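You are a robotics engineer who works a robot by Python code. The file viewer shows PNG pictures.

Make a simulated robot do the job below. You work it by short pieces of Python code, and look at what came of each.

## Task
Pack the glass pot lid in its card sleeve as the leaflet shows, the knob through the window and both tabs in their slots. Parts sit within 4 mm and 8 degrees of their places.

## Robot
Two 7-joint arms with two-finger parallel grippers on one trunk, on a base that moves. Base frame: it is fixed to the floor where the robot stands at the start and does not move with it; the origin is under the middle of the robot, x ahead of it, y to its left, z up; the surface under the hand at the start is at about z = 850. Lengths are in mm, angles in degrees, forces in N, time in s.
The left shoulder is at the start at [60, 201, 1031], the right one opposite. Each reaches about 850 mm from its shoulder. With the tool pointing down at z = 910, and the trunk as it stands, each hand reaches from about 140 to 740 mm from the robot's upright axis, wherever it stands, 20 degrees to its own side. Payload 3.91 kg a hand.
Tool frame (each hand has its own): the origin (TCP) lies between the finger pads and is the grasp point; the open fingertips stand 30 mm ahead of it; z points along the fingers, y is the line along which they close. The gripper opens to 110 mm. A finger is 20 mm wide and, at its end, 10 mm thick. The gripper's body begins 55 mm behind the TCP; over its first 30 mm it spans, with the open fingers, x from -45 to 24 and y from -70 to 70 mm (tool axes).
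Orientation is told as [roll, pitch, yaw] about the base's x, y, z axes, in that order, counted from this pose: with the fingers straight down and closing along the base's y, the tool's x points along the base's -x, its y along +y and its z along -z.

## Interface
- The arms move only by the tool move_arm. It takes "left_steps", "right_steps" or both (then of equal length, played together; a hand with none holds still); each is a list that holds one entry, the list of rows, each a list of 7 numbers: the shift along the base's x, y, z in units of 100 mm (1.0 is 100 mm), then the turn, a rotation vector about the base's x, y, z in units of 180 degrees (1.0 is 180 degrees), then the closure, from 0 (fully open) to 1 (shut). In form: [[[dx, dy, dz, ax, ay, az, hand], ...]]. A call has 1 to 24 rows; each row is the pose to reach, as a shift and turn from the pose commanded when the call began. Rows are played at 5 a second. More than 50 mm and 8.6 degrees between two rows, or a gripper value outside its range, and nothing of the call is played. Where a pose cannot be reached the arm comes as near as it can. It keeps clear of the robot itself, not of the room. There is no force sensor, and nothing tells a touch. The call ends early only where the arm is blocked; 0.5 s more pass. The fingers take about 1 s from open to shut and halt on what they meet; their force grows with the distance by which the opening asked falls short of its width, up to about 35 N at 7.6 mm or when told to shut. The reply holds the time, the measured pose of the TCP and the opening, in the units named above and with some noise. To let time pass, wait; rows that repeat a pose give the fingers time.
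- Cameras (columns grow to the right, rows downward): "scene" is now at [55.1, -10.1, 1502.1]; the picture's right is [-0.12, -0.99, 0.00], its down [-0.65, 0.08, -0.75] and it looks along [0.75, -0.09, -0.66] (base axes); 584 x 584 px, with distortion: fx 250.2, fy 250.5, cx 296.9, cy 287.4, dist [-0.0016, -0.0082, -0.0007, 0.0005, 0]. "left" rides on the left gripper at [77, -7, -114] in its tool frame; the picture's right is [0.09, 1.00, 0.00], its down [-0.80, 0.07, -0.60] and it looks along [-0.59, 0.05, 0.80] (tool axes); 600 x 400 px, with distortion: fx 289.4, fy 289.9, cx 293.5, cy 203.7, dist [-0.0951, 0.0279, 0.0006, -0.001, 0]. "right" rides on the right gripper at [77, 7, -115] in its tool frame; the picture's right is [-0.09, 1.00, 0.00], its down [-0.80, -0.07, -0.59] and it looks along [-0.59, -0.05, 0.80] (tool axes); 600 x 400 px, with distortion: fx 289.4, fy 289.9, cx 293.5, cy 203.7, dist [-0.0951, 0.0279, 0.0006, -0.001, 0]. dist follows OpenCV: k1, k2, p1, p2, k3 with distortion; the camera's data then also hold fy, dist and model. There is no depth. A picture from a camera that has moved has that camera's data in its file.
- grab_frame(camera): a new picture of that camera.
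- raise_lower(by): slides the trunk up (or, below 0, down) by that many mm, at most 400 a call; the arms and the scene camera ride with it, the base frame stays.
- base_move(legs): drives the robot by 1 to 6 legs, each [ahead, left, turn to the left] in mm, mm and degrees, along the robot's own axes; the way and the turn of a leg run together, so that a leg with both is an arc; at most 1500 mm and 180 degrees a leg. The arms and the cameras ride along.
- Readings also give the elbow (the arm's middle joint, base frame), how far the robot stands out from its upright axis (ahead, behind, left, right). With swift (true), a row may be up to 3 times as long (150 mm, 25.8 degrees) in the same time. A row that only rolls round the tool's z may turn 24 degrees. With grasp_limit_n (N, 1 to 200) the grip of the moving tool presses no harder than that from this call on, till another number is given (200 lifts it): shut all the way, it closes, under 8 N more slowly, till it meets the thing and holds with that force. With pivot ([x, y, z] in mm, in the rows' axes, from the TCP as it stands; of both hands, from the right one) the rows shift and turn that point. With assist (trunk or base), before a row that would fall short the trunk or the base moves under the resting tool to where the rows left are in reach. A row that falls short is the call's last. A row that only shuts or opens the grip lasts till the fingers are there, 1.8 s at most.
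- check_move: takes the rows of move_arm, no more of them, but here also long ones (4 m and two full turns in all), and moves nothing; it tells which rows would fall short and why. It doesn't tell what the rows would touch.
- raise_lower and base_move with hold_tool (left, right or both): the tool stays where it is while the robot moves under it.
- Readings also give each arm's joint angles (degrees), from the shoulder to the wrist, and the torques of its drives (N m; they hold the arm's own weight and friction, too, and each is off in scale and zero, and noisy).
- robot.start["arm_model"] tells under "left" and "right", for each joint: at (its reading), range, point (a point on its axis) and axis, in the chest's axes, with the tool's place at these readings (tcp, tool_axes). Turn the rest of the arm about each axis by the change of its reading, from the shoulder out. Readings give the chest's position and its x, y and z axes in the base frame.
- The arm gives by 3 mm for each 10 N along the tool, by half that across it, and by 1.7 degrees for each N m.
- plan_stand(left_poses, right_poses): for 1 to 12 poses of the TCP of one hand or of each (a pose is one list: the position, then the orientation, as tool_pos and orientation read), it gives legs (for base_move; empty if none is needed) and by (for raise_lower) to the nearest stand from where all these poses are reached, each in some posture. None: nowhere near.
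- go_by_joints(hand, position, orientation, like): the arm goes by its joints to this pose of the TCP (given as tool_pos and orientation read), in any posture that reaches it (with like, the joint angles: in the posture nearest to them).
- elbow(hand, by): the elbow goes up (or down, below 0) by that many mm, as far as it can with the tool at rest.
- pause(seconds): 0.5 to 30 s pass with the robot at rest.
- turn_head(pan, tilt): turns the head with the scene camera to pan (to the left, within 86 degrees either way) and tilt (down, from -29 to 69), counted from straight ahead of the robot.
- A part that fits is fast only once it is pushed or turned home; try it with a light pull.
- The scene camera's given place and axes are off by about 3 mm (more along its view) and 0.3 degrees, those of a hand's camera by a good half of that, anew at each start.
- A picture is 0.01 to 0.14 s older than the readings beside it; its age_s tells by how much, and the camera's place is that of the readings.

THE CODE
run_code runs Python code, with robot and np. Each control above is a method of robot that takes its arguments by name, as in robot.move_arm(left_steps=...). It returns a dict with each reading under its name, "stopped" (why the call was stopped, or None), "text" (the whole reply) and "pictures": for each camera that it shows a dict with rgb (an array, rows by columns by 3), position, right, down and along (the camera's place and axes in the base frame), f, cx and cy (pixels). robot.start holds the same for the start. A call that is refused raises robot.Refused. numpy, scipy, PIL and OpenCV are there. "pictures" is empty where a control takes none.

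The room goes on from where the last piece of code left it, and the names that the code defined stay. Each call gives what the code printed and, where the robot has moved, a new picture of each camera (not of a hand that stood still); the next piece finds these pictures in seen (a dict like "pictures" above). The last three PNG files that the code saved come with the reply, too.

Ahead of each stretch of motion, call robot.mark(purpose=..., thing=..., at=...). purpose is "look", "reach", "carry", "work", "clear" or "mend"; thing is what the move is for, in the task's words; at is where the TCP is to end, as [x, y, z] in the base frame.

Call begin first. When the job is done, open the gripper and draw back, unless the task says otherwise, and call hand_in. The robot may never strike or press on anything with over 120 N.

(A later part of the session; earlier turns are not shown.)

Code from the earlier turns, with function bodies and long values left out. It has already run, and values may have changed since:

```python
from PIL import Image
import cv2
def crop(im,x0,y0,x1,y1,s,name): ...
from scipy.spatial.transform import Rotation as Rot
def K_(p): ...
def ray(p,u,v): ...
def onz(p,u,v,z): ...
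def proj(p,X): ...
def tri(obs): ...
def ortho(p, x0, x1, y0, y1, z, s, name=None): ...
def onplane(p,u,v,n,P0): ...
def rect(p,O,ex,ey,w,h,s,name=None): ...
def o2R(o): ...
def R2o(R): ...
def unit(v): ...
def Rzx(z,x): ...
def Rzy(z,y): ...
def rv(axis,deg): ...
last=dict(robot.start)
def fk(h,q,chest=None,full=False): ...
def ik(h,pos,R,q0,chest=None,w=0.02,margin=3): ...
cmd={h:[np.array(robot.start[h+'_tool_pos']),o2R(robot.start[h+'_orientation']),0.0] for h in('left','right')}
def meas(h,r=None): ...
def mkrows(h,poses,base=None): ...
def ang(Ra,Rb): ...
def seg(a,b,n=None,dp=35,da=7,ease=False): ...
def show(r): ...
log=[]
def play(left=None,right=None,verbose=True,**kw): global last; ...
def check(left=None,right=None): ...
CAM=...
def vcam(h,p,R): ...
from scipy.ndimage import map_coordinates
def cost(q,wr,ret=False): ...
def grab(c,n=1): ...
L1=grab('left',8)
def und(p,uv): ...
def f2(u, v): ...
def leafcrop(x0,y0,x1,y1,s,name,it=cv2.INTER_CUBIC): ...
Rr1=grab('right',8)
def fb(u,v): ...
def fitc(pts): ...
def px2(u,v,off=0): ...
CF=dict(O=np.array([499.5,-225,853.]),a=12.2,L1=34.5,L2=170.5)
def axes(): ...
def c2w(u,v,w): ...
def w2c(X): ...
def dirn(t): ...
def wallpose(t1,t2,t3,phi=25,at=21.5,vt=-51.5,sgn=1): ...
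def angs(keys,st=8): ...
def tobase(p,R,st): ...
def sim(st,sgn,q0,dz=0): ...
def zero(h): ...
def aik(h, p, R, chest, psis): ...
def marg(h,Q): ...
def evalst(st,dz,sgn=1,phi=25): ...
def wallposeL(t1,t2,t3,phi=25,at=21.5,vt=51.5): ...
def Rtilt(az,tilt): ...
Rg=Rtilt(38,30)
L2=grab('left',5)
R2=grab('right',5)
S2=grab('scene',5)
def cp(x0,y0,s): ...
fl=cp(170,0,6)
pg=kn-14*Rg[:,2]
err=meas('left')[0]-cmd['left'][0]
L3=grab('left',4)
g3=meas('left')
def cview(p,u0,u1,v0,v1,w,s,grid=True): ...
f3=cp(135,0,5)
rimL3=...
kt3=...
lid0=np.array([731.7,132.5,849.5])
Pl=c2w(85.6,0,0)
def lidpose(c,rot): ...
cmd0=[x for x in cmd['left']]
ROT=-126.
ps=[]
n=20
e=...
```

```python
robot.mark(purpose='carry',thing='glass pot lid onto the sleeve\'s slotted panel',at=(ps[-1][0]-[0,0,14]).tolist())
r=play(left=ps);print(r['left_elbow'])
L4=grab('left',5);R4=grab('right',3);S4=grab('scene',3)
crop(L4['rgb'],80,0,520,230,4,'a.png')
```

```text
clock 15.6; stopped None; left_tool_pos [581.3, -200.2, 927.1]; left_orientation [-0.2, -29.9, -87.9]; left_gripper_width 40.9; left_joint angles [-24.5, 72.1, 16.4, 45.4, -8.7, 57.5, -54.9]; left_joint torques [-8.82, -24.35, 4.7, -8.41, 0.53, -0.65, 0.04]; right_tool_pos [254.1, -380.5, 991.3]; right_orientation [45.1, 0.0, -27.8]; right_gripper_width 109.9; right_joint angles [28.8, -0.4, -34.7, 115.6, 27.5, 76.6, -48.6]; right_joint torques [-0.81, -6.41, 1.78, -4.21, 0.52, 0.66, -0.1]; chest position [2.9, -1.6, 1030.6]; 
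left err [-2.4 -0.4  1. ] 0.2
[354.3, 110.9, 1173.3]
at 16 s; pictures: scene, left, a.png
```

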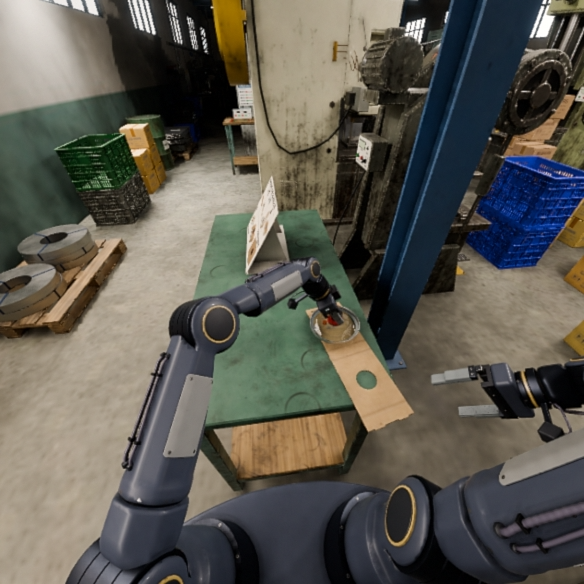

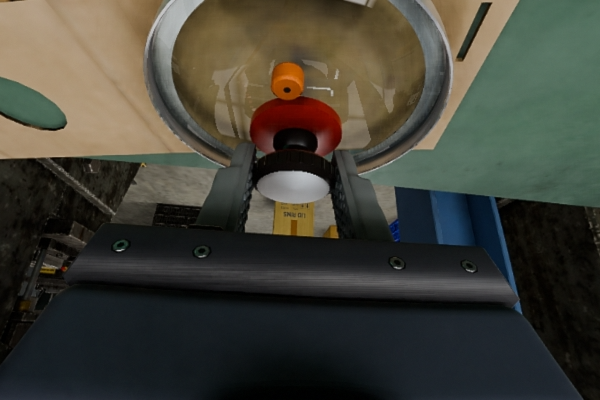

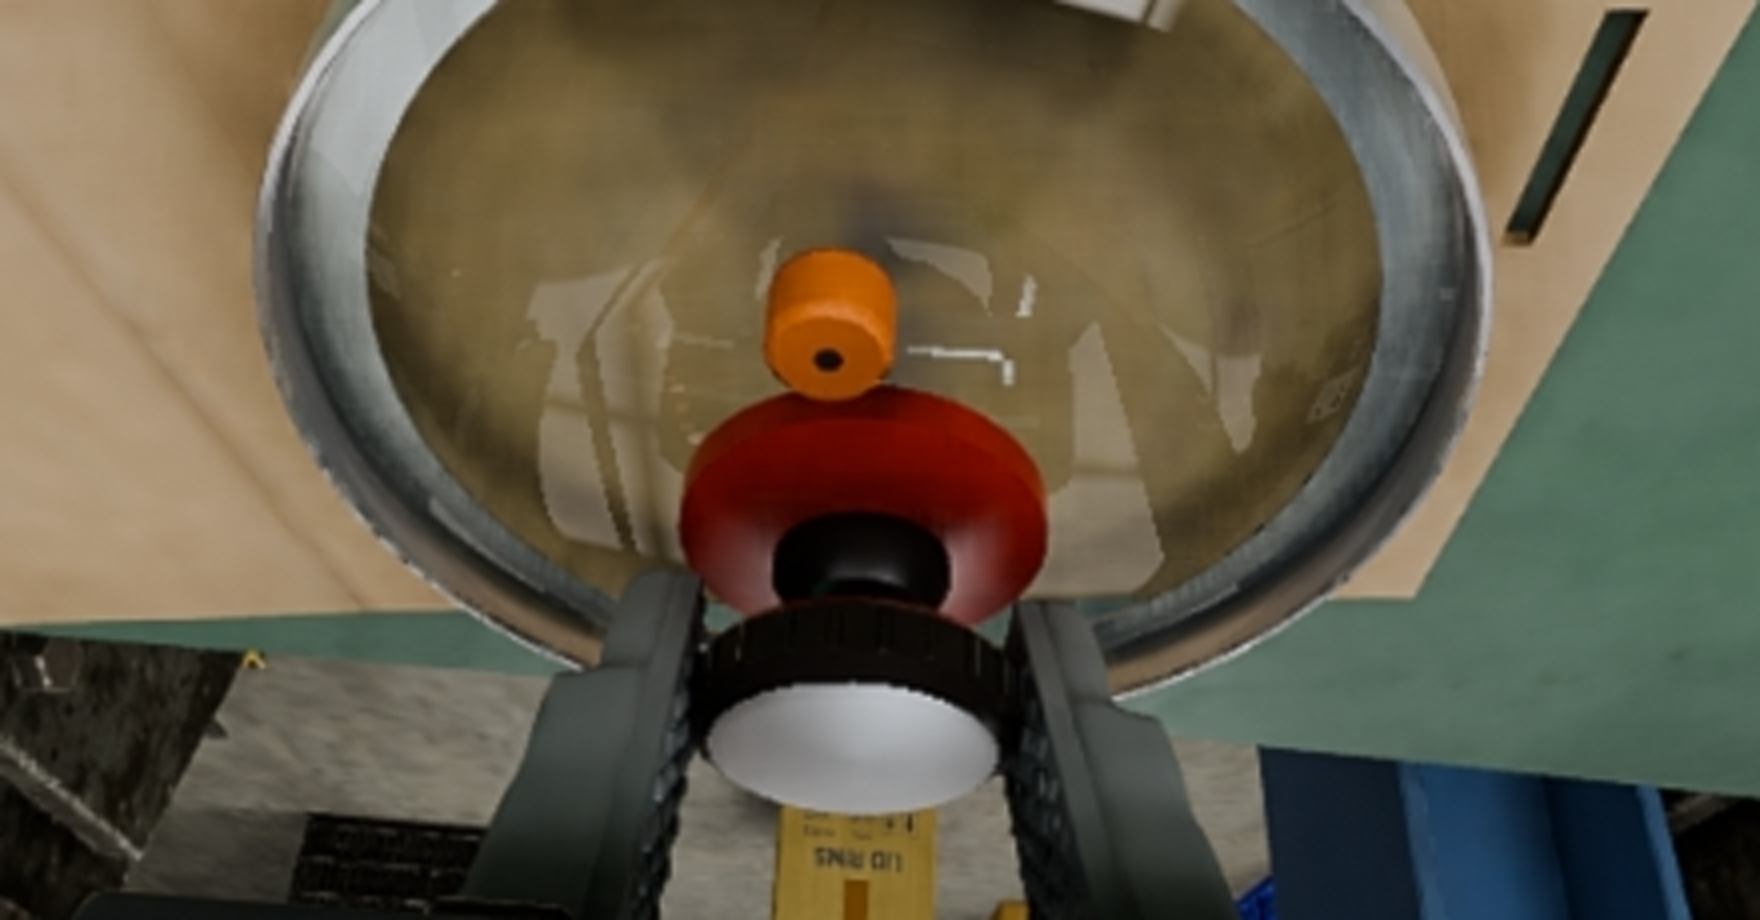

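```python
f4=cp(80,0,4)
for z in (850,851,852.5,854):
    print(z,{k:w2c(onz(L4,*f4(*p),z))[:2].round(1).tolist() for k,p in dict(s1=(1606,11),s2=(1649,10),s3=(1530,244),s4=(1503,244),cornR=(1416,598),end=(1759,10),c2R=(366,610),c2b=(10,185),edge=(5,626)).items()})
Image.fromarray(cview(L4,-160,200,-85,85,0,4)).save('a.png')
p,R=meas('left');lidT=g3[1].T@(lid0-g3[0]);upT=g3[1].T@[0,0,1.]
print('lid now',w2c(p+R@lidT),R@upT*57.3)
crop(R4['rgb'],300,100,440,235,8,'b.png')
```

```text
850 {'s1': [171.8, 48.2], 's2': [176.6, 48.2], 's3': [176.3, 15.9], 's4': [172.5, 15.9], 'cornR': [189.0, -70.9], 'end': [189.1, 47.8], 'c2R': [-34.9, -69.3], 'c2b': [-35.7, 39.1], 'edge': [-129.4, -70.6]}
851 {'s1': [171.3, 48.8], 's2': [176.1, 48.8], 's3': [175.7, 16.7], 's4': [172.0, 16.7], 'cornR': [188.3, -69.5], 'end': [188.4, 48.4], 'c2R': [-34.0, -67.8], 'c2b': [-34.7, 39.8], 'edge': [-127.8, -69.1]}
852.5 {'s1': [170.5, 49.7], 's2': [175.2, 49.7], 's3': [174.9, 18.0], 's4': [171.2, 18.0], 'cornR': [187.4, -67.3], 'end': [187.5, 49.3], 'c2R': [-32.5, -65.6], 'c2b': [-33.2, 40.8], 'edge': [-125.3, -66.9]}
854 {'s1': [169.7, 50.6], 's2': [174.4, 50.6], 's3': [174.0, 19.2], 's4': [170.4, 19.3], 'cornR': [186.4, -65.1], 'end': [186.5, 50.2], 'c2R': [-31.0, -63.4], 'c2b': [-31.8, 41.8], 'edge': [-122.8, -64.7]}
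lid now [80.1  0.1 14.7] [ 0.4 -0.5 57.3]
at 16 s; pictures: a.png, b.png
```

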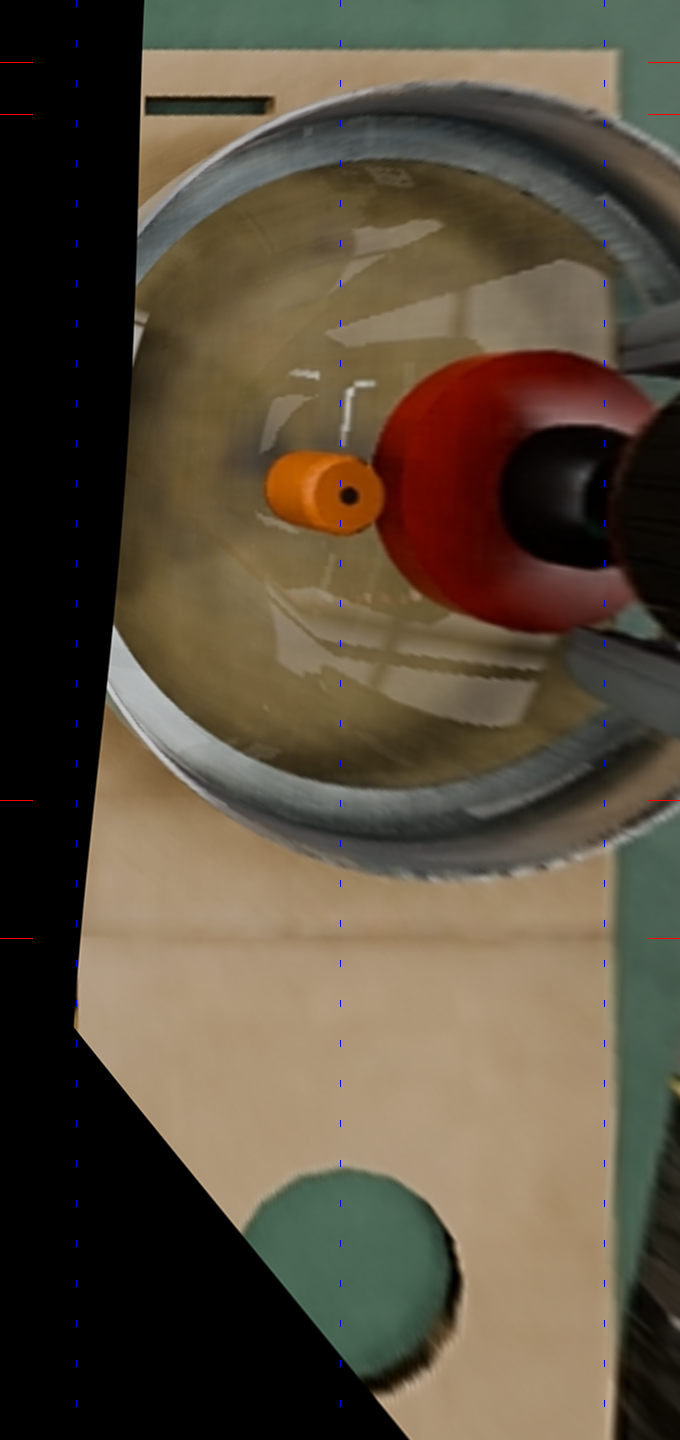

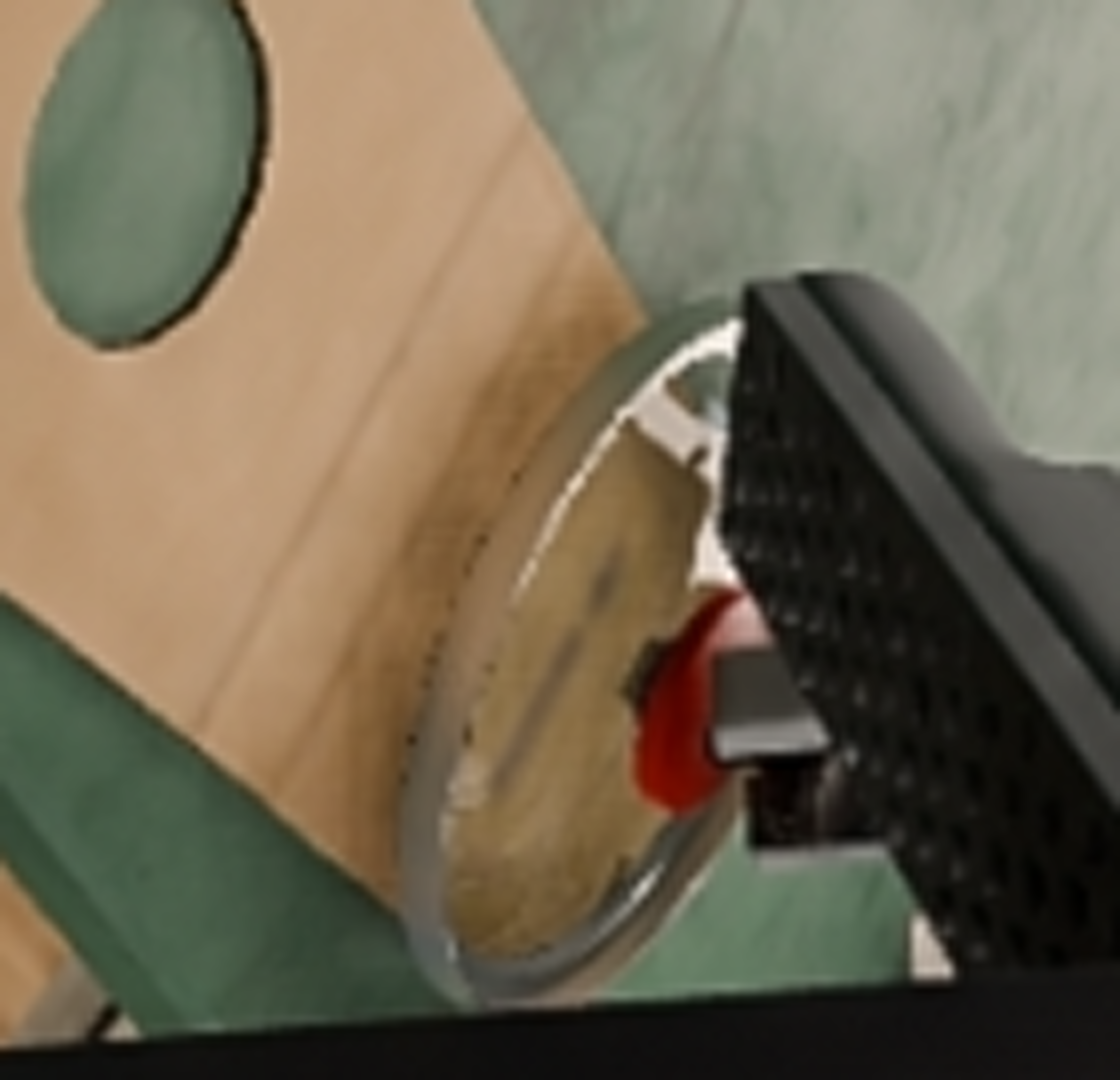

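```python
CF['O']=c2w(1.5,0,1.5);print(CF)
Pl=c2w(85.6,-0.4,0)
p,R=meas('left');cur=p+R@lidT
d=Pl-cur;d[2]=(849.5+2.5+2.0)-cur[2];print(d)
a=cmd['left']
ps=[[a[0]+d*np.array([s,s,t]),a[1],1.0] for s,t in((.5,.25),(.9,.55),(1,.85),(1,1))]
r=play(left=ps)
p,R=meas('left');print('lid now',w2c(p+R@lidT),R@upT*57.3)
L5=grab('left',5)
for z in (852.5,): Image.fromarray(cview(L5,-160,200,-100,85,0,4)).save('a.png')
zr=860.2+(p+R@lidT)[2]-849.5
c=fitc([w2c(onz(L5,*f3(*q),zr)) for q in rimL3]);print(c[:2])
crop(L5['rgb'],80,0,520,230,4,'b.png')
```

```text
{'O': array([ 503. , -224.2,  852.5]), 'a': 11.9, 'L1': 34.3, 'L2': 171.3}
[  7.    1.  -11.7]
clock 16.6; stopped None; left_tool_pos [588.9, -198.5, 914.2]; left_orientation [0.0, -30.2, -87.9]; left_gripper_width 40.9; left_joint angles [-23.9, 74.0, 16.4, 43.6, -8.8, 57.5, -55.9]; left_joint torques [-8.59, -23.67, 5.2, -8.75, 0.52, -0.45, 0.01]; right_tool_pos [254.1, -380.5, 991.3]; right_orientation [45.1, 0.0, -27.8]; right_gripper_width 109.9; right_joint angles [28.8, -0.3, -34.7, 115.6, 27.5, 76.6, -48.6]; right_joint torques [-0.76, -6.35, 1.78, -4.3, 0.53, 0.65, -0.1]; chest position [2.9, -1.6, 1030.6]; 
left err [-1.7  0.3 -0.2] 0.22
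lid now [86.5 -0.2  0.4] [ 0.2 -0.2 57.3]
(array([89.3,  3.8]), np.float64(81.7129492187989))
at 17 s; pictures: scene, left, a.png, b.png
```

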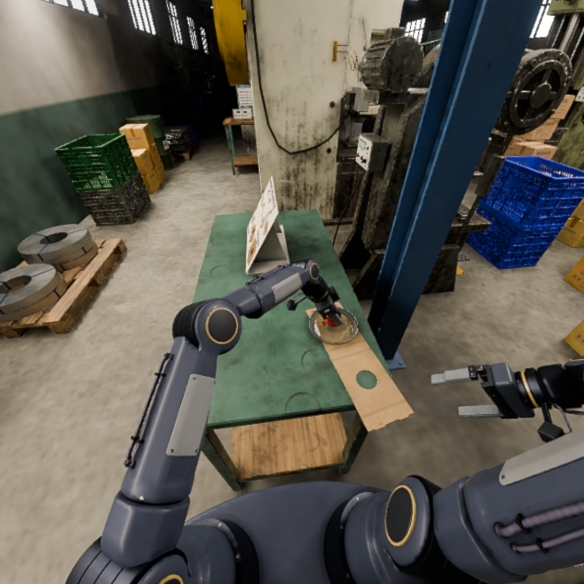

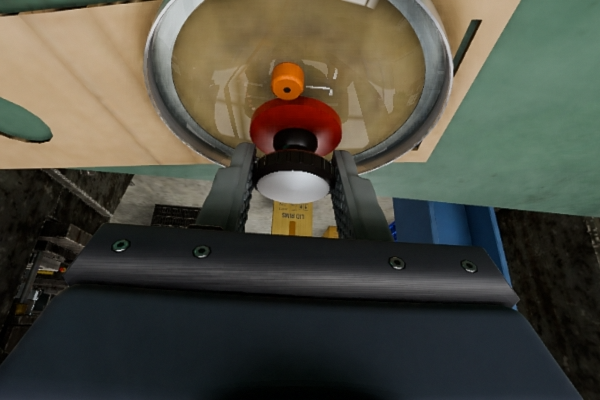

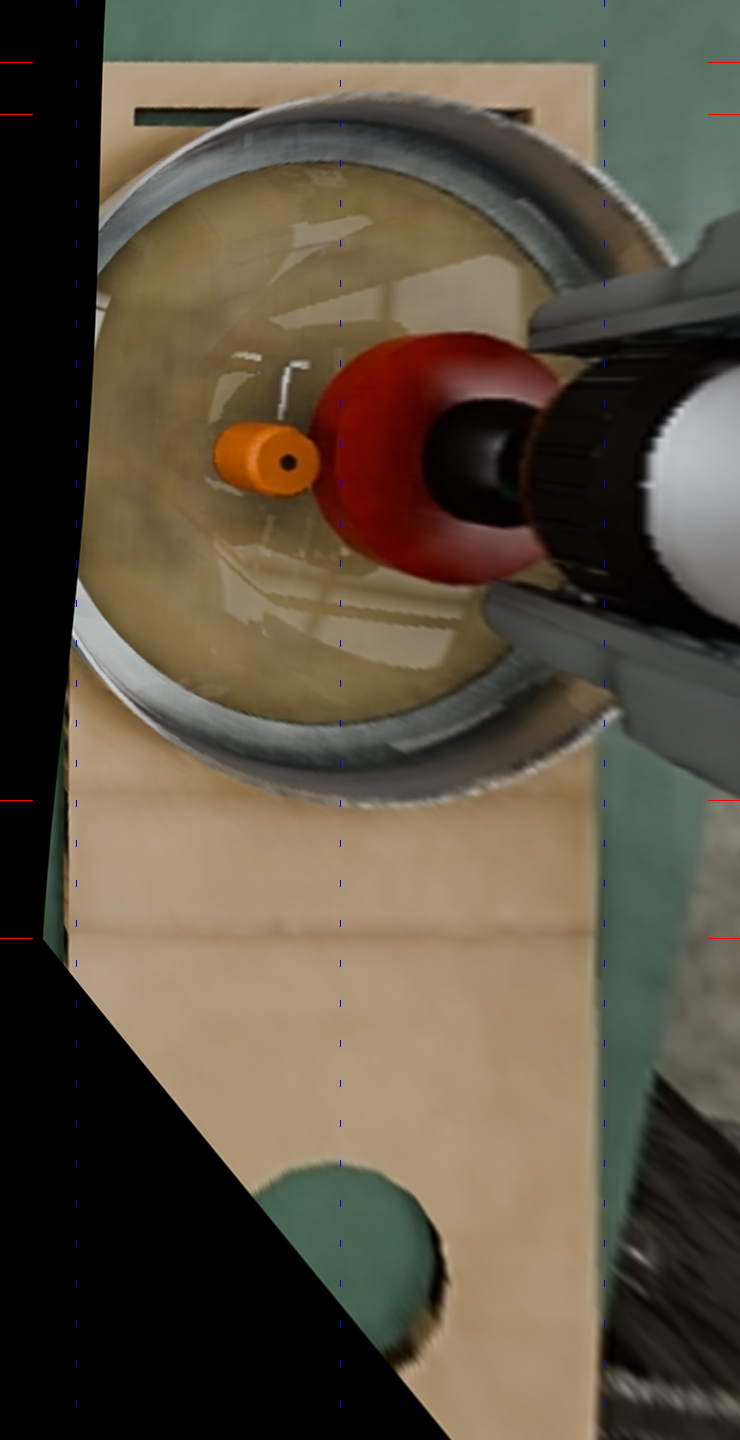

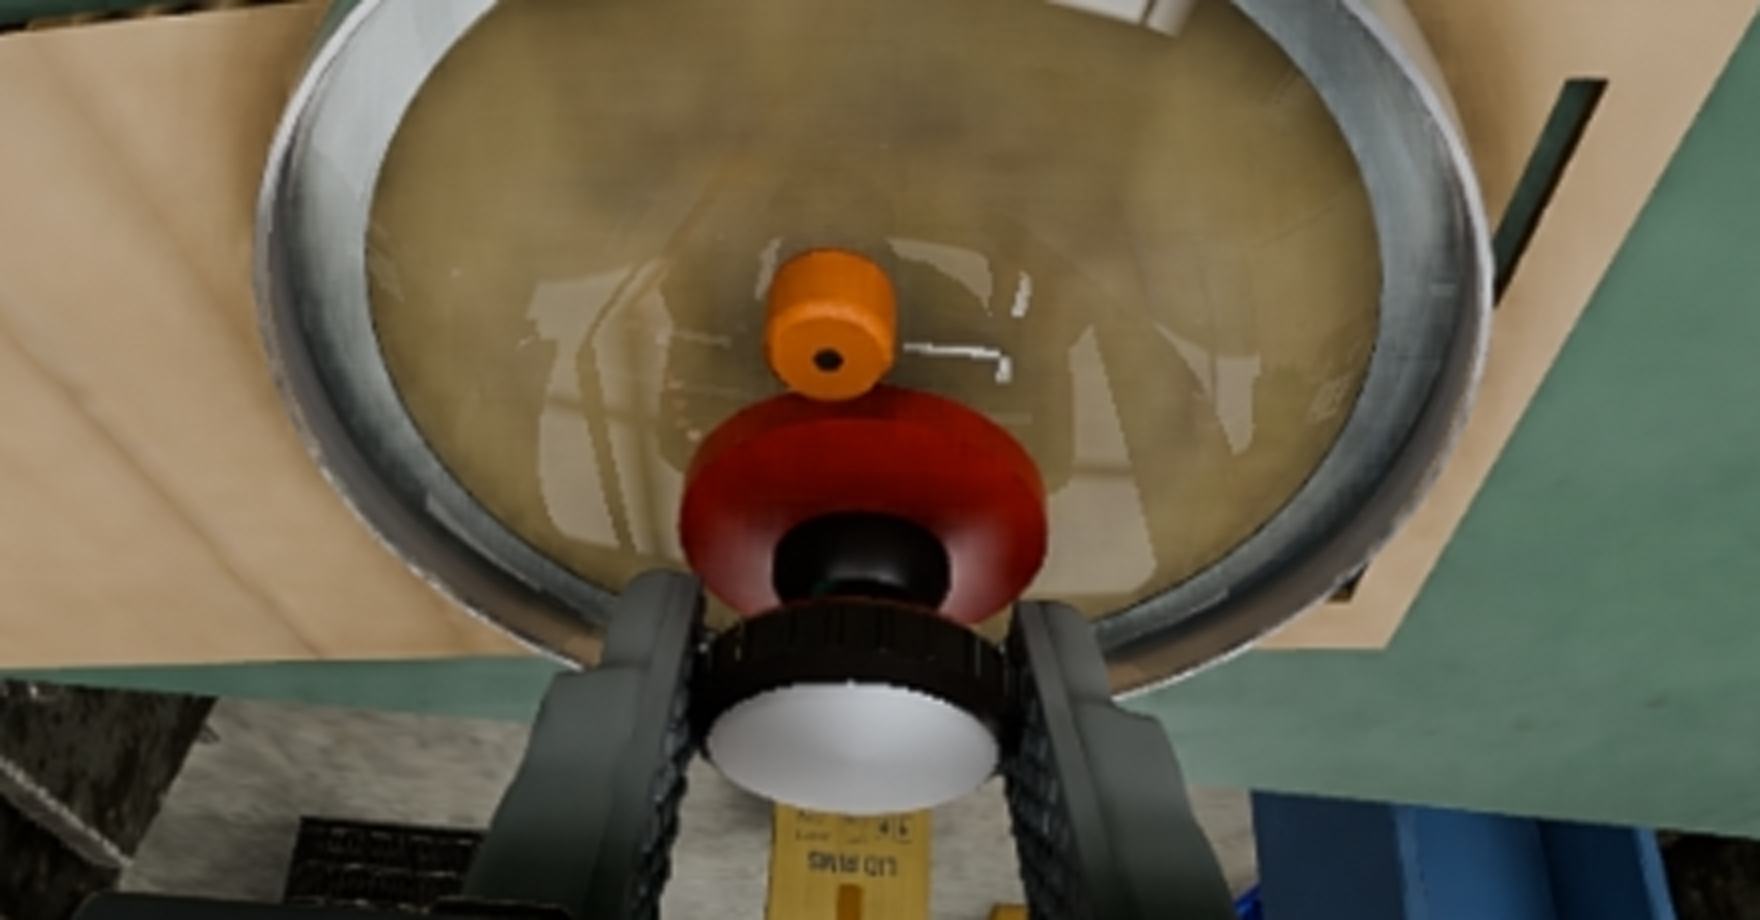

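```python
def rd(n=4):
    global last
    rs=[robot.grab_frame(camera='left') for i in range(n)]
    last=dict(rs[-1])
    for k in rs[0]:
        if any(s in k for s in('tool_pos','orientation','width','torques')): last[k]=np.mean([r[k] for r in rs],0)
    return rs
rs=rd(5);print([ (r['left_tool_pos'],r['left_orientation']) for r in rs])
p,R=meas('left');print('lid now',w2c(p+R@lidT),R@upT*57.3)
for nm,Lx,g in(('L3',L3,g3),('L5',L5,(p,R))):
    print(nm,g[1].T@(Lx['position']-g[0]),np.round(g[1].T@Lx['along']*57.3,2))
print(CAM['left'][0],CAM['left'][3]*57.3)
print([r['pictures']['left']['position'] for r in rs])
crop(L2['rgb'],170,0,410,180,6,'a.png')
```

```text
Traceback (most recent call last):
  File "code29", line 9, in <module>
    rs=rd(5);print([ (r['left_tool_pos'],r['left_orientation']) for r in rs])
                      ~^^^^^^^^^^^^^^^^^
KeyError: 'left_tool_pos'
at 17 s; pictures: none, as the robot has not moved
```

```python
last=log[-1]
def toolfrom(h,p):
    c=CAM[h];A=np.stack([p['right'],p['down'],p['along']],1);B=np.stack(c[1:],1)
    u_,_,vt_=np.linalg.svd(A@B.T);R=u_@vt_
    return p['position']-R@c[0],R
for nm,Lx,rr in(('L2',L2,log[1]),('L3',L3,log[3]),('L4',L4,log[4]),('L5',L5,log[5])):
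    p,R=toolfrom('left',Lx);print(nm,p,R2o(R),rr['left_tool_pos'],rr['left_orientation'],toolfrom('left',rr['pictures']['left'])[0] if 'left' in rr['pictures'] else None)
L6=grab('left',6);p,R=toolfrom('left',L6);print(p,R2o(R))
# subpixel rim edge
def edgefit(P_,c,z,r0,angs_,w=4):
    pts=[]
    for a in angs_:
        rr=np.arange(r0-w,r0+w,.1);X=np.stack([c[0]+rr*np.cos(a),c[1]+rr*np.sin(a),np.full(len(rr),z)],1)
        uv=proj(P_,X)
        if uv[:,1].min()<1: continue
        v=np.stack([map_coordinates(P_['f32'][...,k],[uv[:,1],uv[:,0]],order=3) for k in range(3)],1)
        gq=np.linalg.norm(np.gradient(v,axis=0),axis=1);pts.append(X[gq.argmax()])
    return np.array(pts)
zr=863.6
o=cview(L6,-10,185,-95,95,zr-852.5,6,False)
cv2.circle(o,(int((95-3.8)*6),int((185-89.3)*6)),int(81.7*6),(255,0,0),1)
Image.fromarray(o).save('a.png')
print(fitc([w2c(onz(L6,*f3(*q),zr)) for q in rimL3])[:2])
```

```text
L2 [689.9 104.8 965.6] [  0.5 -30.   37.7] [689.0, 105.3, 965.0] [0.5, -30.1, 37.7] None
L3 [726.7 127.2 912.5] [  0.1 -30.3  38. ] [724.4, 128.5, 910.8] [0.2, -30.4, 37.9] None
L4 [ 581.2 -198.8  929. ] [  0.  -30.  -87.8] [581.3, -200.2, 927.1] [-0.2, -29.9, -87.9] None
L5 [ 588.4 -196.2  916. ] [ -0.1 -29.9 -87.7] [588.9, -198.5, 914.2] [0.0, -30.2, -87.9] None
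[ 588.4 -196.2  916. ] [ -0.1 -29.9 -87.7]
(array([89.3,  3.8]), np.float64(81.69528223678668))
at 17 s; pictures: a.png
```

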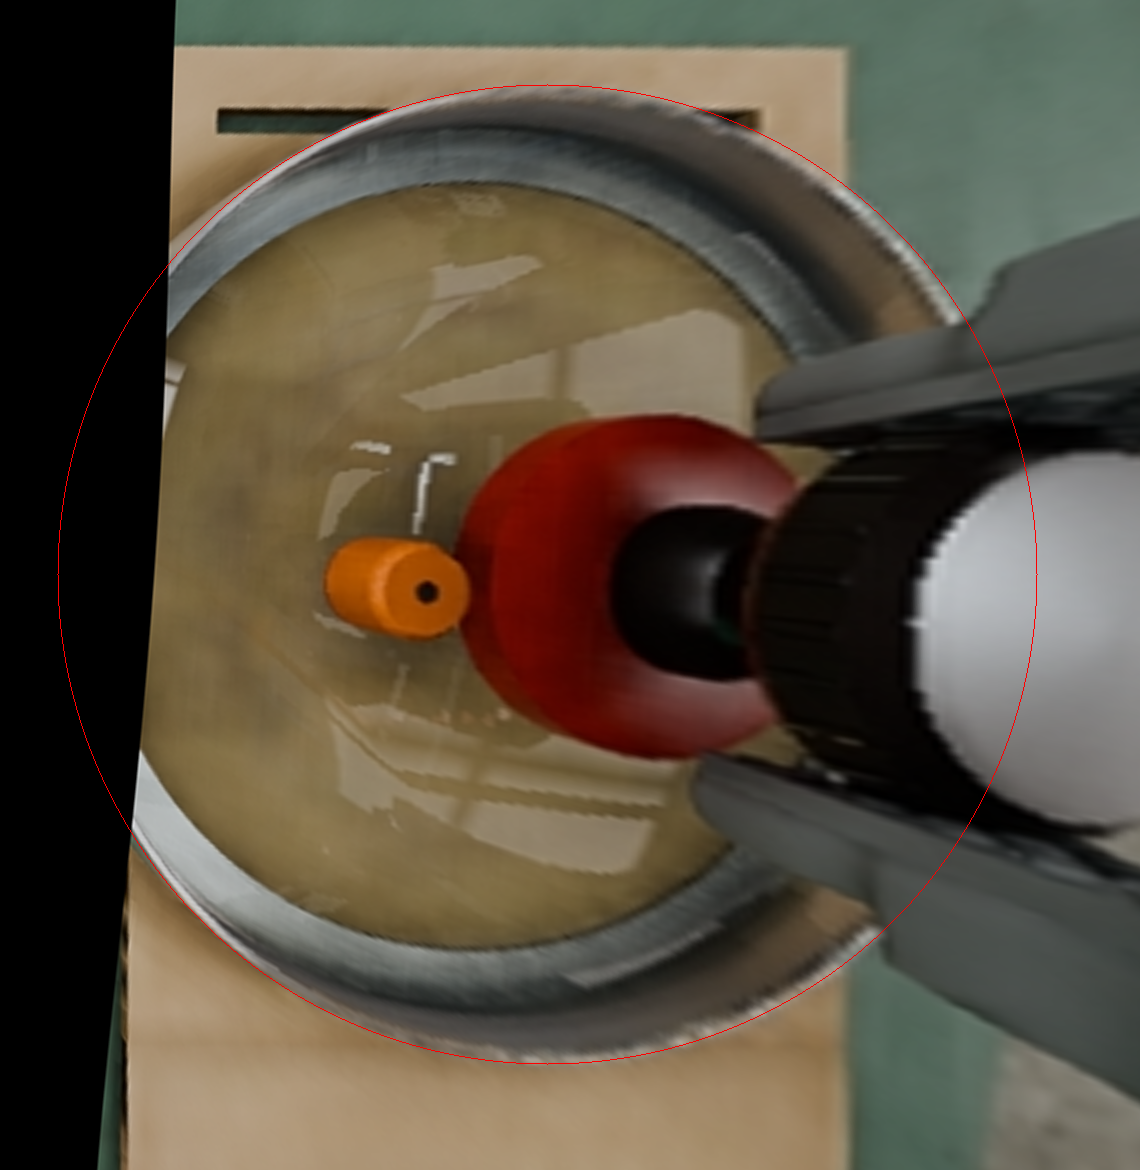

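```python
r=robot.check_move(left_steps=[[[0,0,0,0,0,0,1.0]]]);print(r.keys(),r['text'])
r=robot.grab_frame(camera='left');print(r.keys(),r['text'])
print(seen['left']['position'],toolfrom('left',seen['left']))
print(log[-1]['text']); print(log[-1]['pictures'].keys())
for nm,Rx,rr in(('R2',R2,log[1]),('R4',R4,log[4]),('Rr1',Rr1,log[0])):
    p,R=toolfrom('right',Rx);print(nm,p,R2o(R),rr['right_tool_pos'],rr['right_orientation'])
p,R=toolfrom('left',L1);print(p,R2o(R),log[0]['left_tool_pos'],log[0]['left_orientation'])
```

```text
dict_keys(['stopped', 'text', 'every row is in reach', 'pictures']) every row is in reach
dict_keys(['stopped', 'text', 'taken', 'pictures']) taken
[578.4 -72.8 974.6] (array([ 588.4, -196.2,  916. ]), array([[-0. ,  1. ,  0. ],
       [ 0.9,  0. , -0.5],
       [-0.5, -0. , -0.9]]))
clock: 16.6
left_tool_pos: [588.9, -198.5, 914.2]
left_orientation: [0.0, -30.2, -87.9]
left_gripper_width: 40.9
left_joint angles: [-23.9, 74.0, 16.4, 43.6, -8.8, 57.5, -55.9]
left_joint torques: [-8.59, -23.67, 5.2, -8.75, 0.52, -0.45, 0.01]
left_elbow: [356.0, 109.1, 1164.1]
right_tool_pos: [254.1, -380.5, 991.3]
right_orientation: [45.1, 0.0, -27.8]
right_gripper_width: 109.9
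right_joint angles: [28.8, -0.3, -34.7, 115.6, 27.5, 76.6, -48.6]
right_joint torques: [-0.76, -6.35, 1.78, -4.3, 0.53, 0.65, -0.1]
right_elbow: [60.0, -317.9, 1351.4]
left joints allow a turn about the tool's z of: [130.0, -250.0]
trunk travel left (down, up): [-475.0, 115.0]
robot x, y, heading: [-3.9, 1.1, -0.0]
stands out: [645.0, 287.0, 292.0, 564.0]
chest position: [2.9, -1.6, 1030.6]
chest axes: [[1.0, 0.0, -0.0019], [0.0, 1.0, 0.0014], [0.0019, -0.0014, 1.0]]
head pan, tilt: [-7.1, 41.0]
dict_keys([])
R2 [ 254.8 -380.7  990.6] [ 45.   -0.  -28.1] [254.3, -380.6, 991.6] [45.1, 0.0, -27.8]
R4 [ 254.5 -380.5  990.4] [ 45.   -0.  -28.1] [254.1, -380.5, 991.3] [45.1, 0.0, -27.8]
Rr1 [ 392.8 -207.8 1091.8] [-0.1  0.   0. ] [392.8, -207.8, 1091.9] [-0.1, 0.1, 0.0]
[ 765.9  239.  1113. ] [ 14.3 -48.3 -49.8] [765.2, 239.7, 1112.2] [14.1, -48.4, -49.7]
at 17 s; pictures: scene
```

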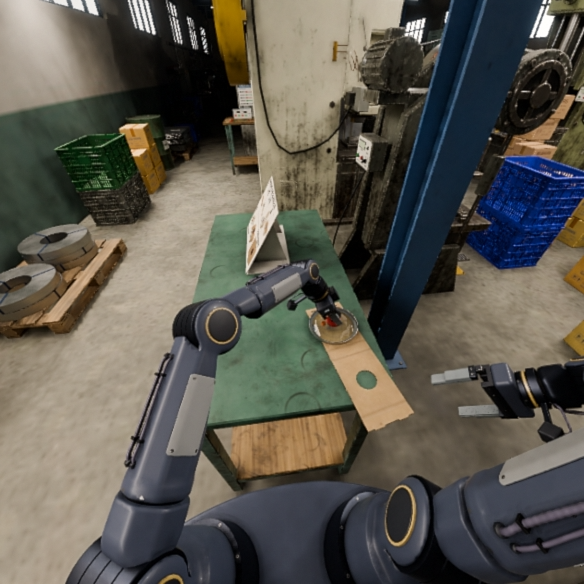

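```python
U,V,W=axes();a=cmd['left'];d=-2.8*U-2.3*V
ps=[[a[0]+0.7*d+0.3*W,a[1],1.0],[a[0]+d,a[1],1.0],[a[0]+d-1.0*W,a[1],1.0],[a[0]+d-1.8*W,a[1],1.0]]
r=play(left=ps)
L7=grab('left',5);p,R=toolfrom('left',L7);print(p,R2o(R))
zr=860.2+p[2]-912.5
print(zr,fitc([w2c(onz(L7,*f3(*q),zr)) for q in rimL3])[:2])
Image.fromarray(cview(L7,-60,200,-100,85,0,5)).save('a.png')
print(np.abs(L7['f32'][60:200,240:340]/L7['f32'][60:200,240:340].mean()-L6['f32'][60:200,240:340]/L6['f32'][60:200,240:340].mean()).mean())
```

```text
clock 17.4; stopped None; left_tool_pos [585.6, -201.1, 914.4]; left_orientation [0.2, -30.1, -88.0]; left_gripper_width 40.9; left_joint angles [-24.1, 73.9, 16.4, 44.1, -8.8, 56.9, -55.7]; left_joint torques [-8.26, -23.9, 4.74, -7.72, 0.46, -0.41, 0.06]; right_tool_pos [254.0, -380.5, 991.4]; right_orientation [45.1, 0.0, -27.8]; right_gripper_width 109.9; right_joint angles [28.8, -0.3, -34.7, 115.6, 27.5, 76.6, -48.6]; right_joint torques [-0.85, -6.06, 1.85, -4.24, 0.55, 0.6, -0.12]; chest position [2.8, -1.5, 1030.6]; 
left err [-2.8  0.6  1.8] 0.22
[ 587.8 -199.6  916.2] [  0.  -30.1 -87.8]
863.9310964719477 (array([88.1,  0.5]), np.float64(81.7027610570391))
0.03185767
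at 17 s; pictures: scene, left, a.png
```

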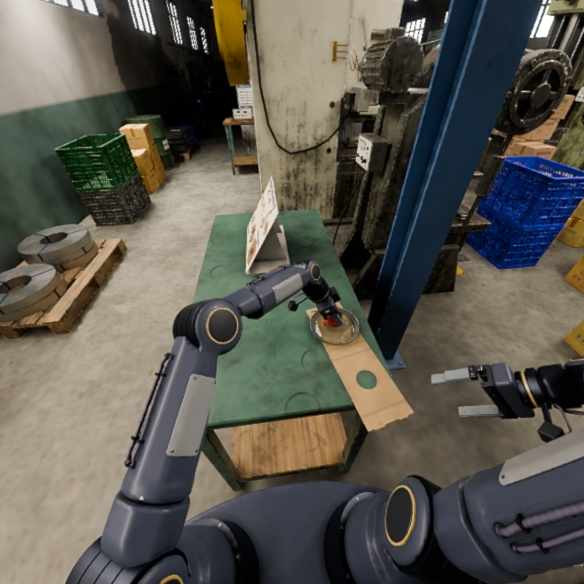

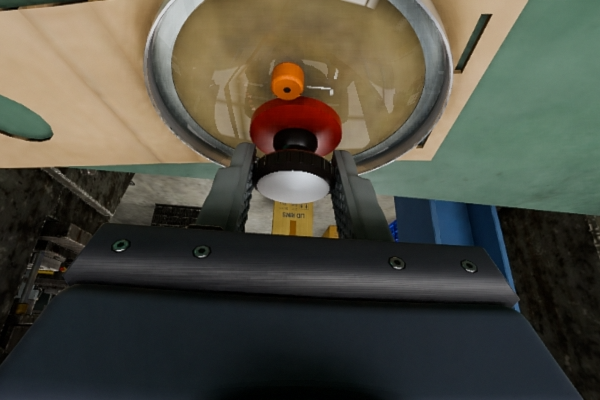

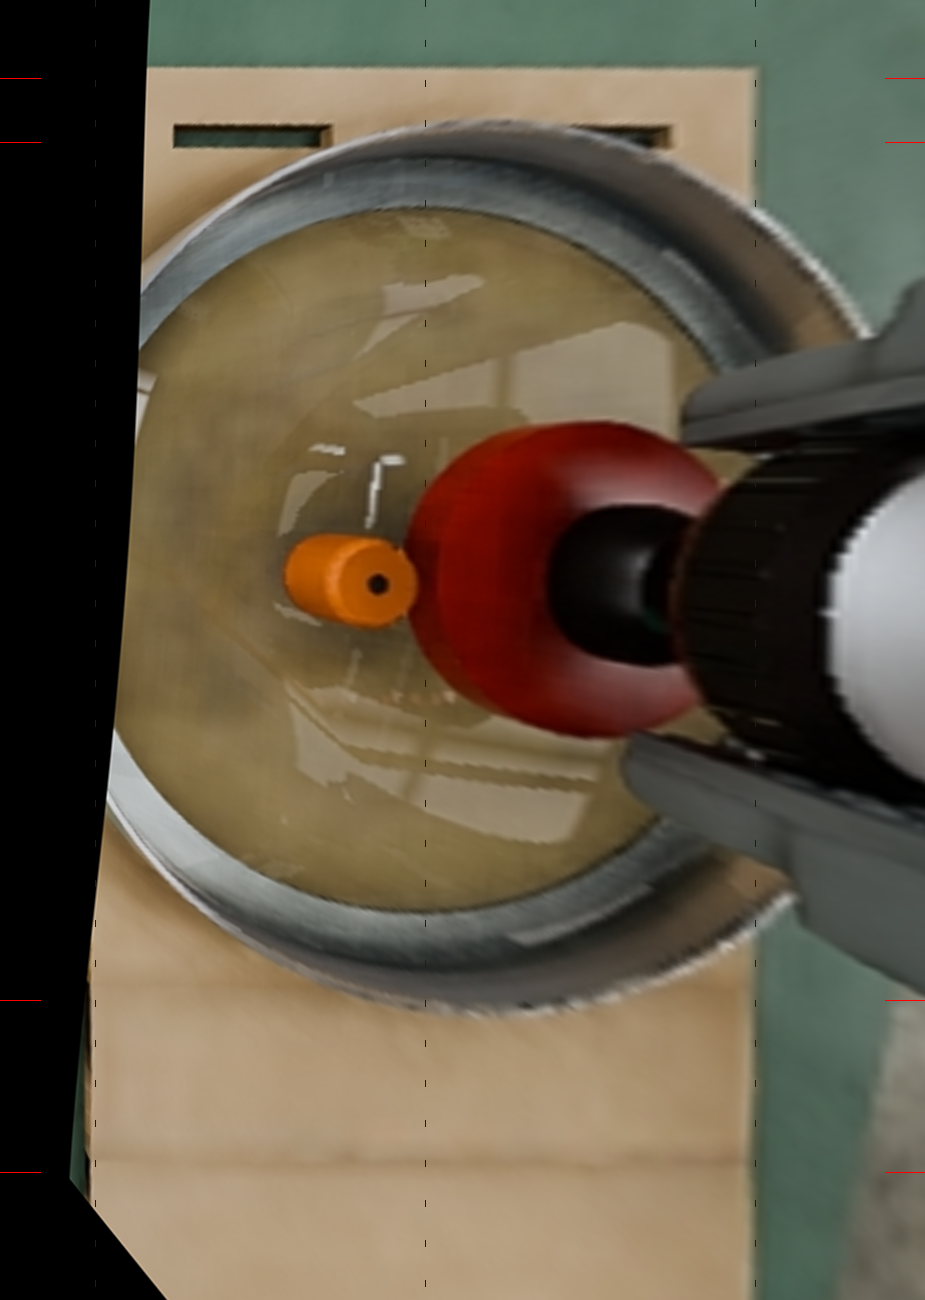

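```python
CF['O']=c2w(0.5,0.6,-1.3);print(CF)   # mid-plane of the card
gR=dict(phi=-45,sgn=-1,at=16,vt=-45)
def chk(h,poses):
    r=robot.check_move(**{h+'_steps':[mkrows(h,poses)]});return r['text']
for end in [(80,20,0),(76,20,0),(70,20,0)]:
    p0,R0_=wallpose(0,0,0,**gR)
    ps=[[p0-60*R0_[:,2],R0_,.5],[p0,R0_,.5]]+[[*wallpose(*t,**gR),1.] for t in angs([(0,0,0),(12,12,0),end],8)]
    print(end,chk('right',ps))
pw=c2w(40,190,130);Rw=Rtilt(-78,50)
for st in [(80,20,0),(76,20,0)]:
    p0,R0_=wallposeL(*st)
    ps=[[cmd['left'][0]+[0,0,60],cmd['left'][1],.4],[pw,Rw,.4],[p0-50*R0_[:,2],R0_,.4]]+[[*wallposeL(*t),1.] for t in angs([st,(90,50,10),(90,78,25),(90,86,55),(90,87,90),(90,90,90)],12)]
    print(st,len(ps),chk('left',ps))
```

```text
{'O': array([ 503.3, -223.5,  851.2]), 'a': 11.9, 'L1': 34.3, 'L2': 171.3}
(80, 20, 0) every row is in reach
(76, 20, 0) every row is in reach
(70, 20, 0) every row is in reach
(80, 20, 0) 21 left hand would fall short: row 20, 21 (row 20: joint 7 at its end (1 is at the shoulder); short by 0.0 mm and 42.0 degrees; another posture of the arm reaches the last pose; with assist the robot looks for a place from which the rows are in reach)
(76, 20, 0) 21 left hand would fall short: row 20, 21 (row 20: joint 7 at its end (1 is at the shoulder); short by 0.0 mm and 42.0 degrees; another posture of the arm reaches the last pose; with assist the robot looks for a place from which the rows are in reach)
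at 17 s; pictures: scene
```

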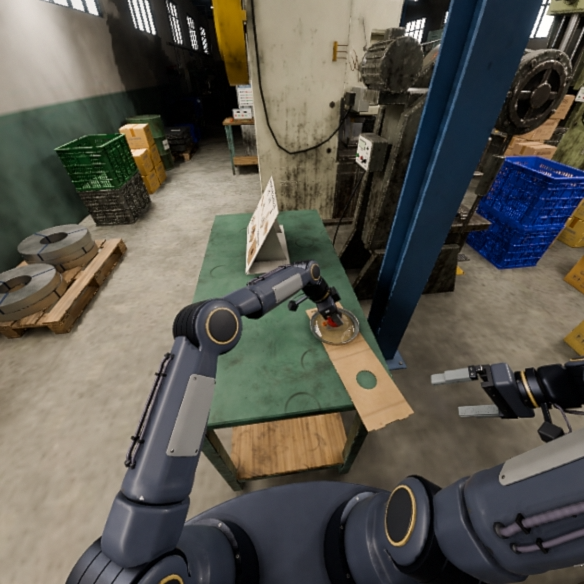

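```python
def mkrows(h,poses,base=None):
    p0,Rr,_=base or cmd[h];out=[];prev=np.zeros(3)
    for p,R,g in poses:
        v=Rot.from_matrix(R@Rr.T).as_rotvec();n=np.linalg.norm(v)
        if n>1e-6:
            v2=v*(1-2*np.pi/n)
            if np.linalg.norm(v2-prev)<np.linalg.norm(v-prev): v=v2
        prev=v;out.append([*map(float,(p-p0)/100),*map(float,v/np.pi),float(g)])
    return out
for st in [(80,20,0),(76,20,0),(70,20,0)]:
    p0,R0_=wallposeL(*st)
    ps=[[cmd['left'][0]+[0,0,60],cmd['left'][1],.4],[pw,Rw,.4],[p0-50*R0_[:,2],R0_,.4]]+[[*wallposeL(*t),1.] for t in angs([st,(90,50,10),(90,78,25),(90,86,55),(90,87,90),(90,90,90)],12)]
    print(st,len(ps),chk('left',ps))
for end in [(84,20,0),(88,20,0)]:
    p0,R0_=wallpose(0,0,0,**gR)
    ps=[[p0-60*R0_[:,2],R0_,.5],[p0,R0_,.5]]+[[*wallpose(*t,**gR),1.] for t in angs([(0,0,0),(12,12,0),end],8)]
    print(end,chk('right',ps))
```

```text
(80, 20, 0) 21 every row is in reach
(76, 20, 0) 21 every row is in reach
(70, 20, 0) 21 every row is in reach
(84, 20, 0) right hand would fall short: row 16 (row 16: joint 6 at its end (1 is at the shoulder); short by 18.0 mm and 4.0 degrees; the last pose is in reach with the trunk moved by 50.0 mm; with assist the robot looks for a place from which the rows are in reach)
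(88, 20, 0) right hand would fall short: row 16, 17 (row 16: joint 6 at its end (1 is at the shoulder); short by 5.0 mm and 1.0 degrees; no clear posture reaches the last pose from here; it does with the base 100.0 mm ahead and 0.0 to the left; it does with the tool turned by [18.0, -12.0, -21.0] degrees about the base axes; with assist the robot looks for a place from which the rows are in reach)
at 17 s; pictures: scene
```

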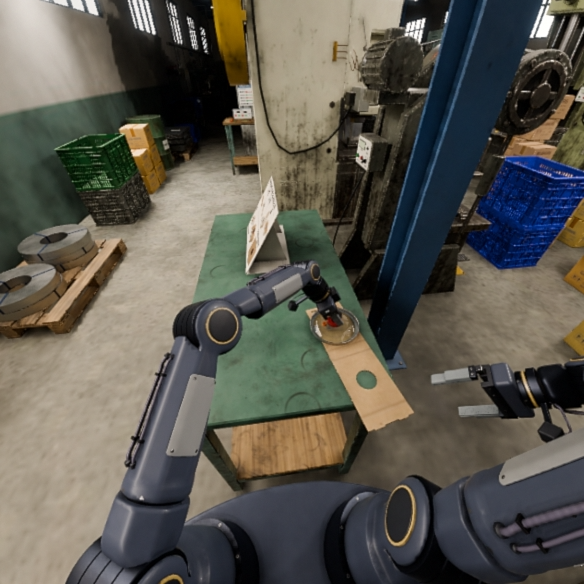

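```python
a=cmd['left']
robot.mark(purpose='clear',thing='glass pot lid',at=pw.tolist())
r=play(left=[[a[0],a[1],0.38]],verbose=False)
a=cmd['left']
def spline(way,n):
    from scipy.interpolate import CubicSpline,PchipInterpolator
    d=[0]+[max(np.linalg.norm(b[0]-a[0]),ang(a[1],b[1])*4,1) for a,b in zip(way,way[1:])];t=np.cumsum(d)/sum(d)
    rvs=np.array([np.array(x[3:6])*np.pi for x in mkrows('left',way,base=way[0])])
    f=PchipInterpolator(t,np.c_[[w[0] for w in way],rvs,[w[2] for w in way]])
    s=np.arange(1,n+1)/n;s=0.5*s+0.5*(3*s*s-2*s**3)
    return [[v[:3],Rot.from_rotvec(v[3:6]).as_matrix()@way[0][1],float(np.clip(v[6],0,1))] for v in f(s)]
pw=c2w(40,185,135);Rw=Rtilt(-78,50)
pL=spline([a,[a[0]-40*a[1][:,2],a[1],.38],[pw,Rw,.5]],11)
p0,R0_=wallpose(0,0,0,**gR)
pRr=seg(cmd['right'],[p0-60*R0_[:,2],R0_,.55],n=11,ease=True)
t=check(left=pL,right=pRr);print(t)
if 'every row' in t:
    robot.mark(purpose='reach',thing='tab wall of the card sleeve',at=p0.tolist())
    r=play(left=pL,right=pRr)
```

```text
left err [-1.3  1.   0.9] 0.14
every row is in reach
clock 21.1; stopped None; left_tool_pos [503.1, -33.0, 987.8]; left_orientation [-0.1, -50.1, -78.0]; left_gripper_width 55.0; left_joint angles [9.9, 40.5, 34.0, 98.5, 9.2, 29.0, -73.2]; left_joint torques [-6.59, -15.07, 7.28, -5.99, 0.4, -0.2, -0.03]; right_tool_pos [245.8, -388.4, 851.3]; right_orientation [89.9, 0.0, -33.2]; right_gripper_width 50.0; right_joint angles [62.2, 50.5, -23.4, 102.8, 51.8, 105.5, -90.8]; right_joint torques [-1.13, -13.72, 0.27, -0.63, -0.14, 1.27, -0.12]; chest position [2.5, -1.1, 1030.6]; 
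left err [-1.2  1.2  1.6] 0.14
right err [-0.8  0.2  0.1] 0.14
at 21 s; pictures: scene, right, left
```

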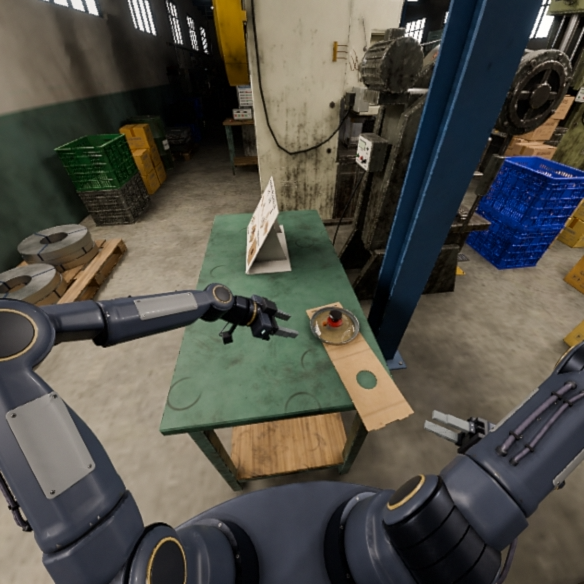

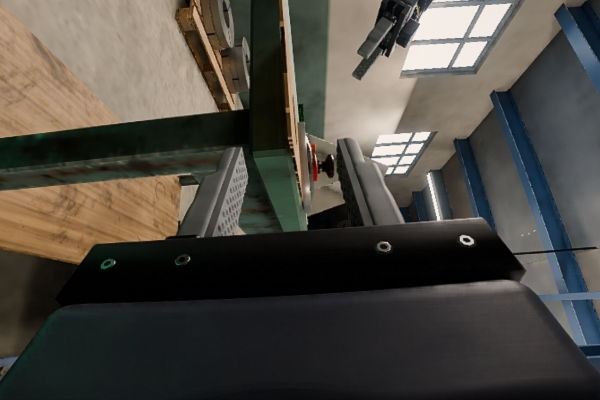

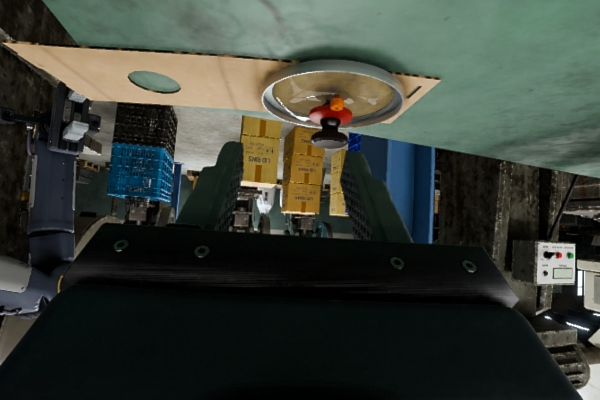

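```python
R5=grab('right',5);L8=grab('left',5);S5=grab('scene',5)
im=np.ascontiguousarray(np.rot90(R5['rgb'][0:240,220:380],1))
Image.fromarray(cv2.resize(im,None,fx=7,fy=7,interpolation=cv2.INTER_CUBIC)).save('a.png')
im=np.ascontiguousarray(L8['rgb'][30:160,0:460][::-1,::-1])
Image.fromarray(cv2.resize(im,None,fx=4,fy=4,interpolation=cv2.INTER_CUBIC)).save('b.png')
Image.fromarray(np.hstack([cview(S5,-20,200,-100,100,1.3,4),cview(S5,-20,200,-100,100,12,4)])).save('c.png')
print(R5['position'],proj(R5,[c2w(-240,-66,0),c2w(-240,66,0),c2w(-205.6,-66,0),c2w(0,-66,0),c2w(-243,-51,0),c2w(-243,-20,0)]))
```

```text
[ 119.5 -443.1  860.2] [[290.7 139.6]
 [280.  -22.7]
 [293.9 155.6]
 [302.6 198.6]
 [288.9 116.4]
 [286.2  74.4]]
at 21 s; pictures: a.png, b.png, c.png
```

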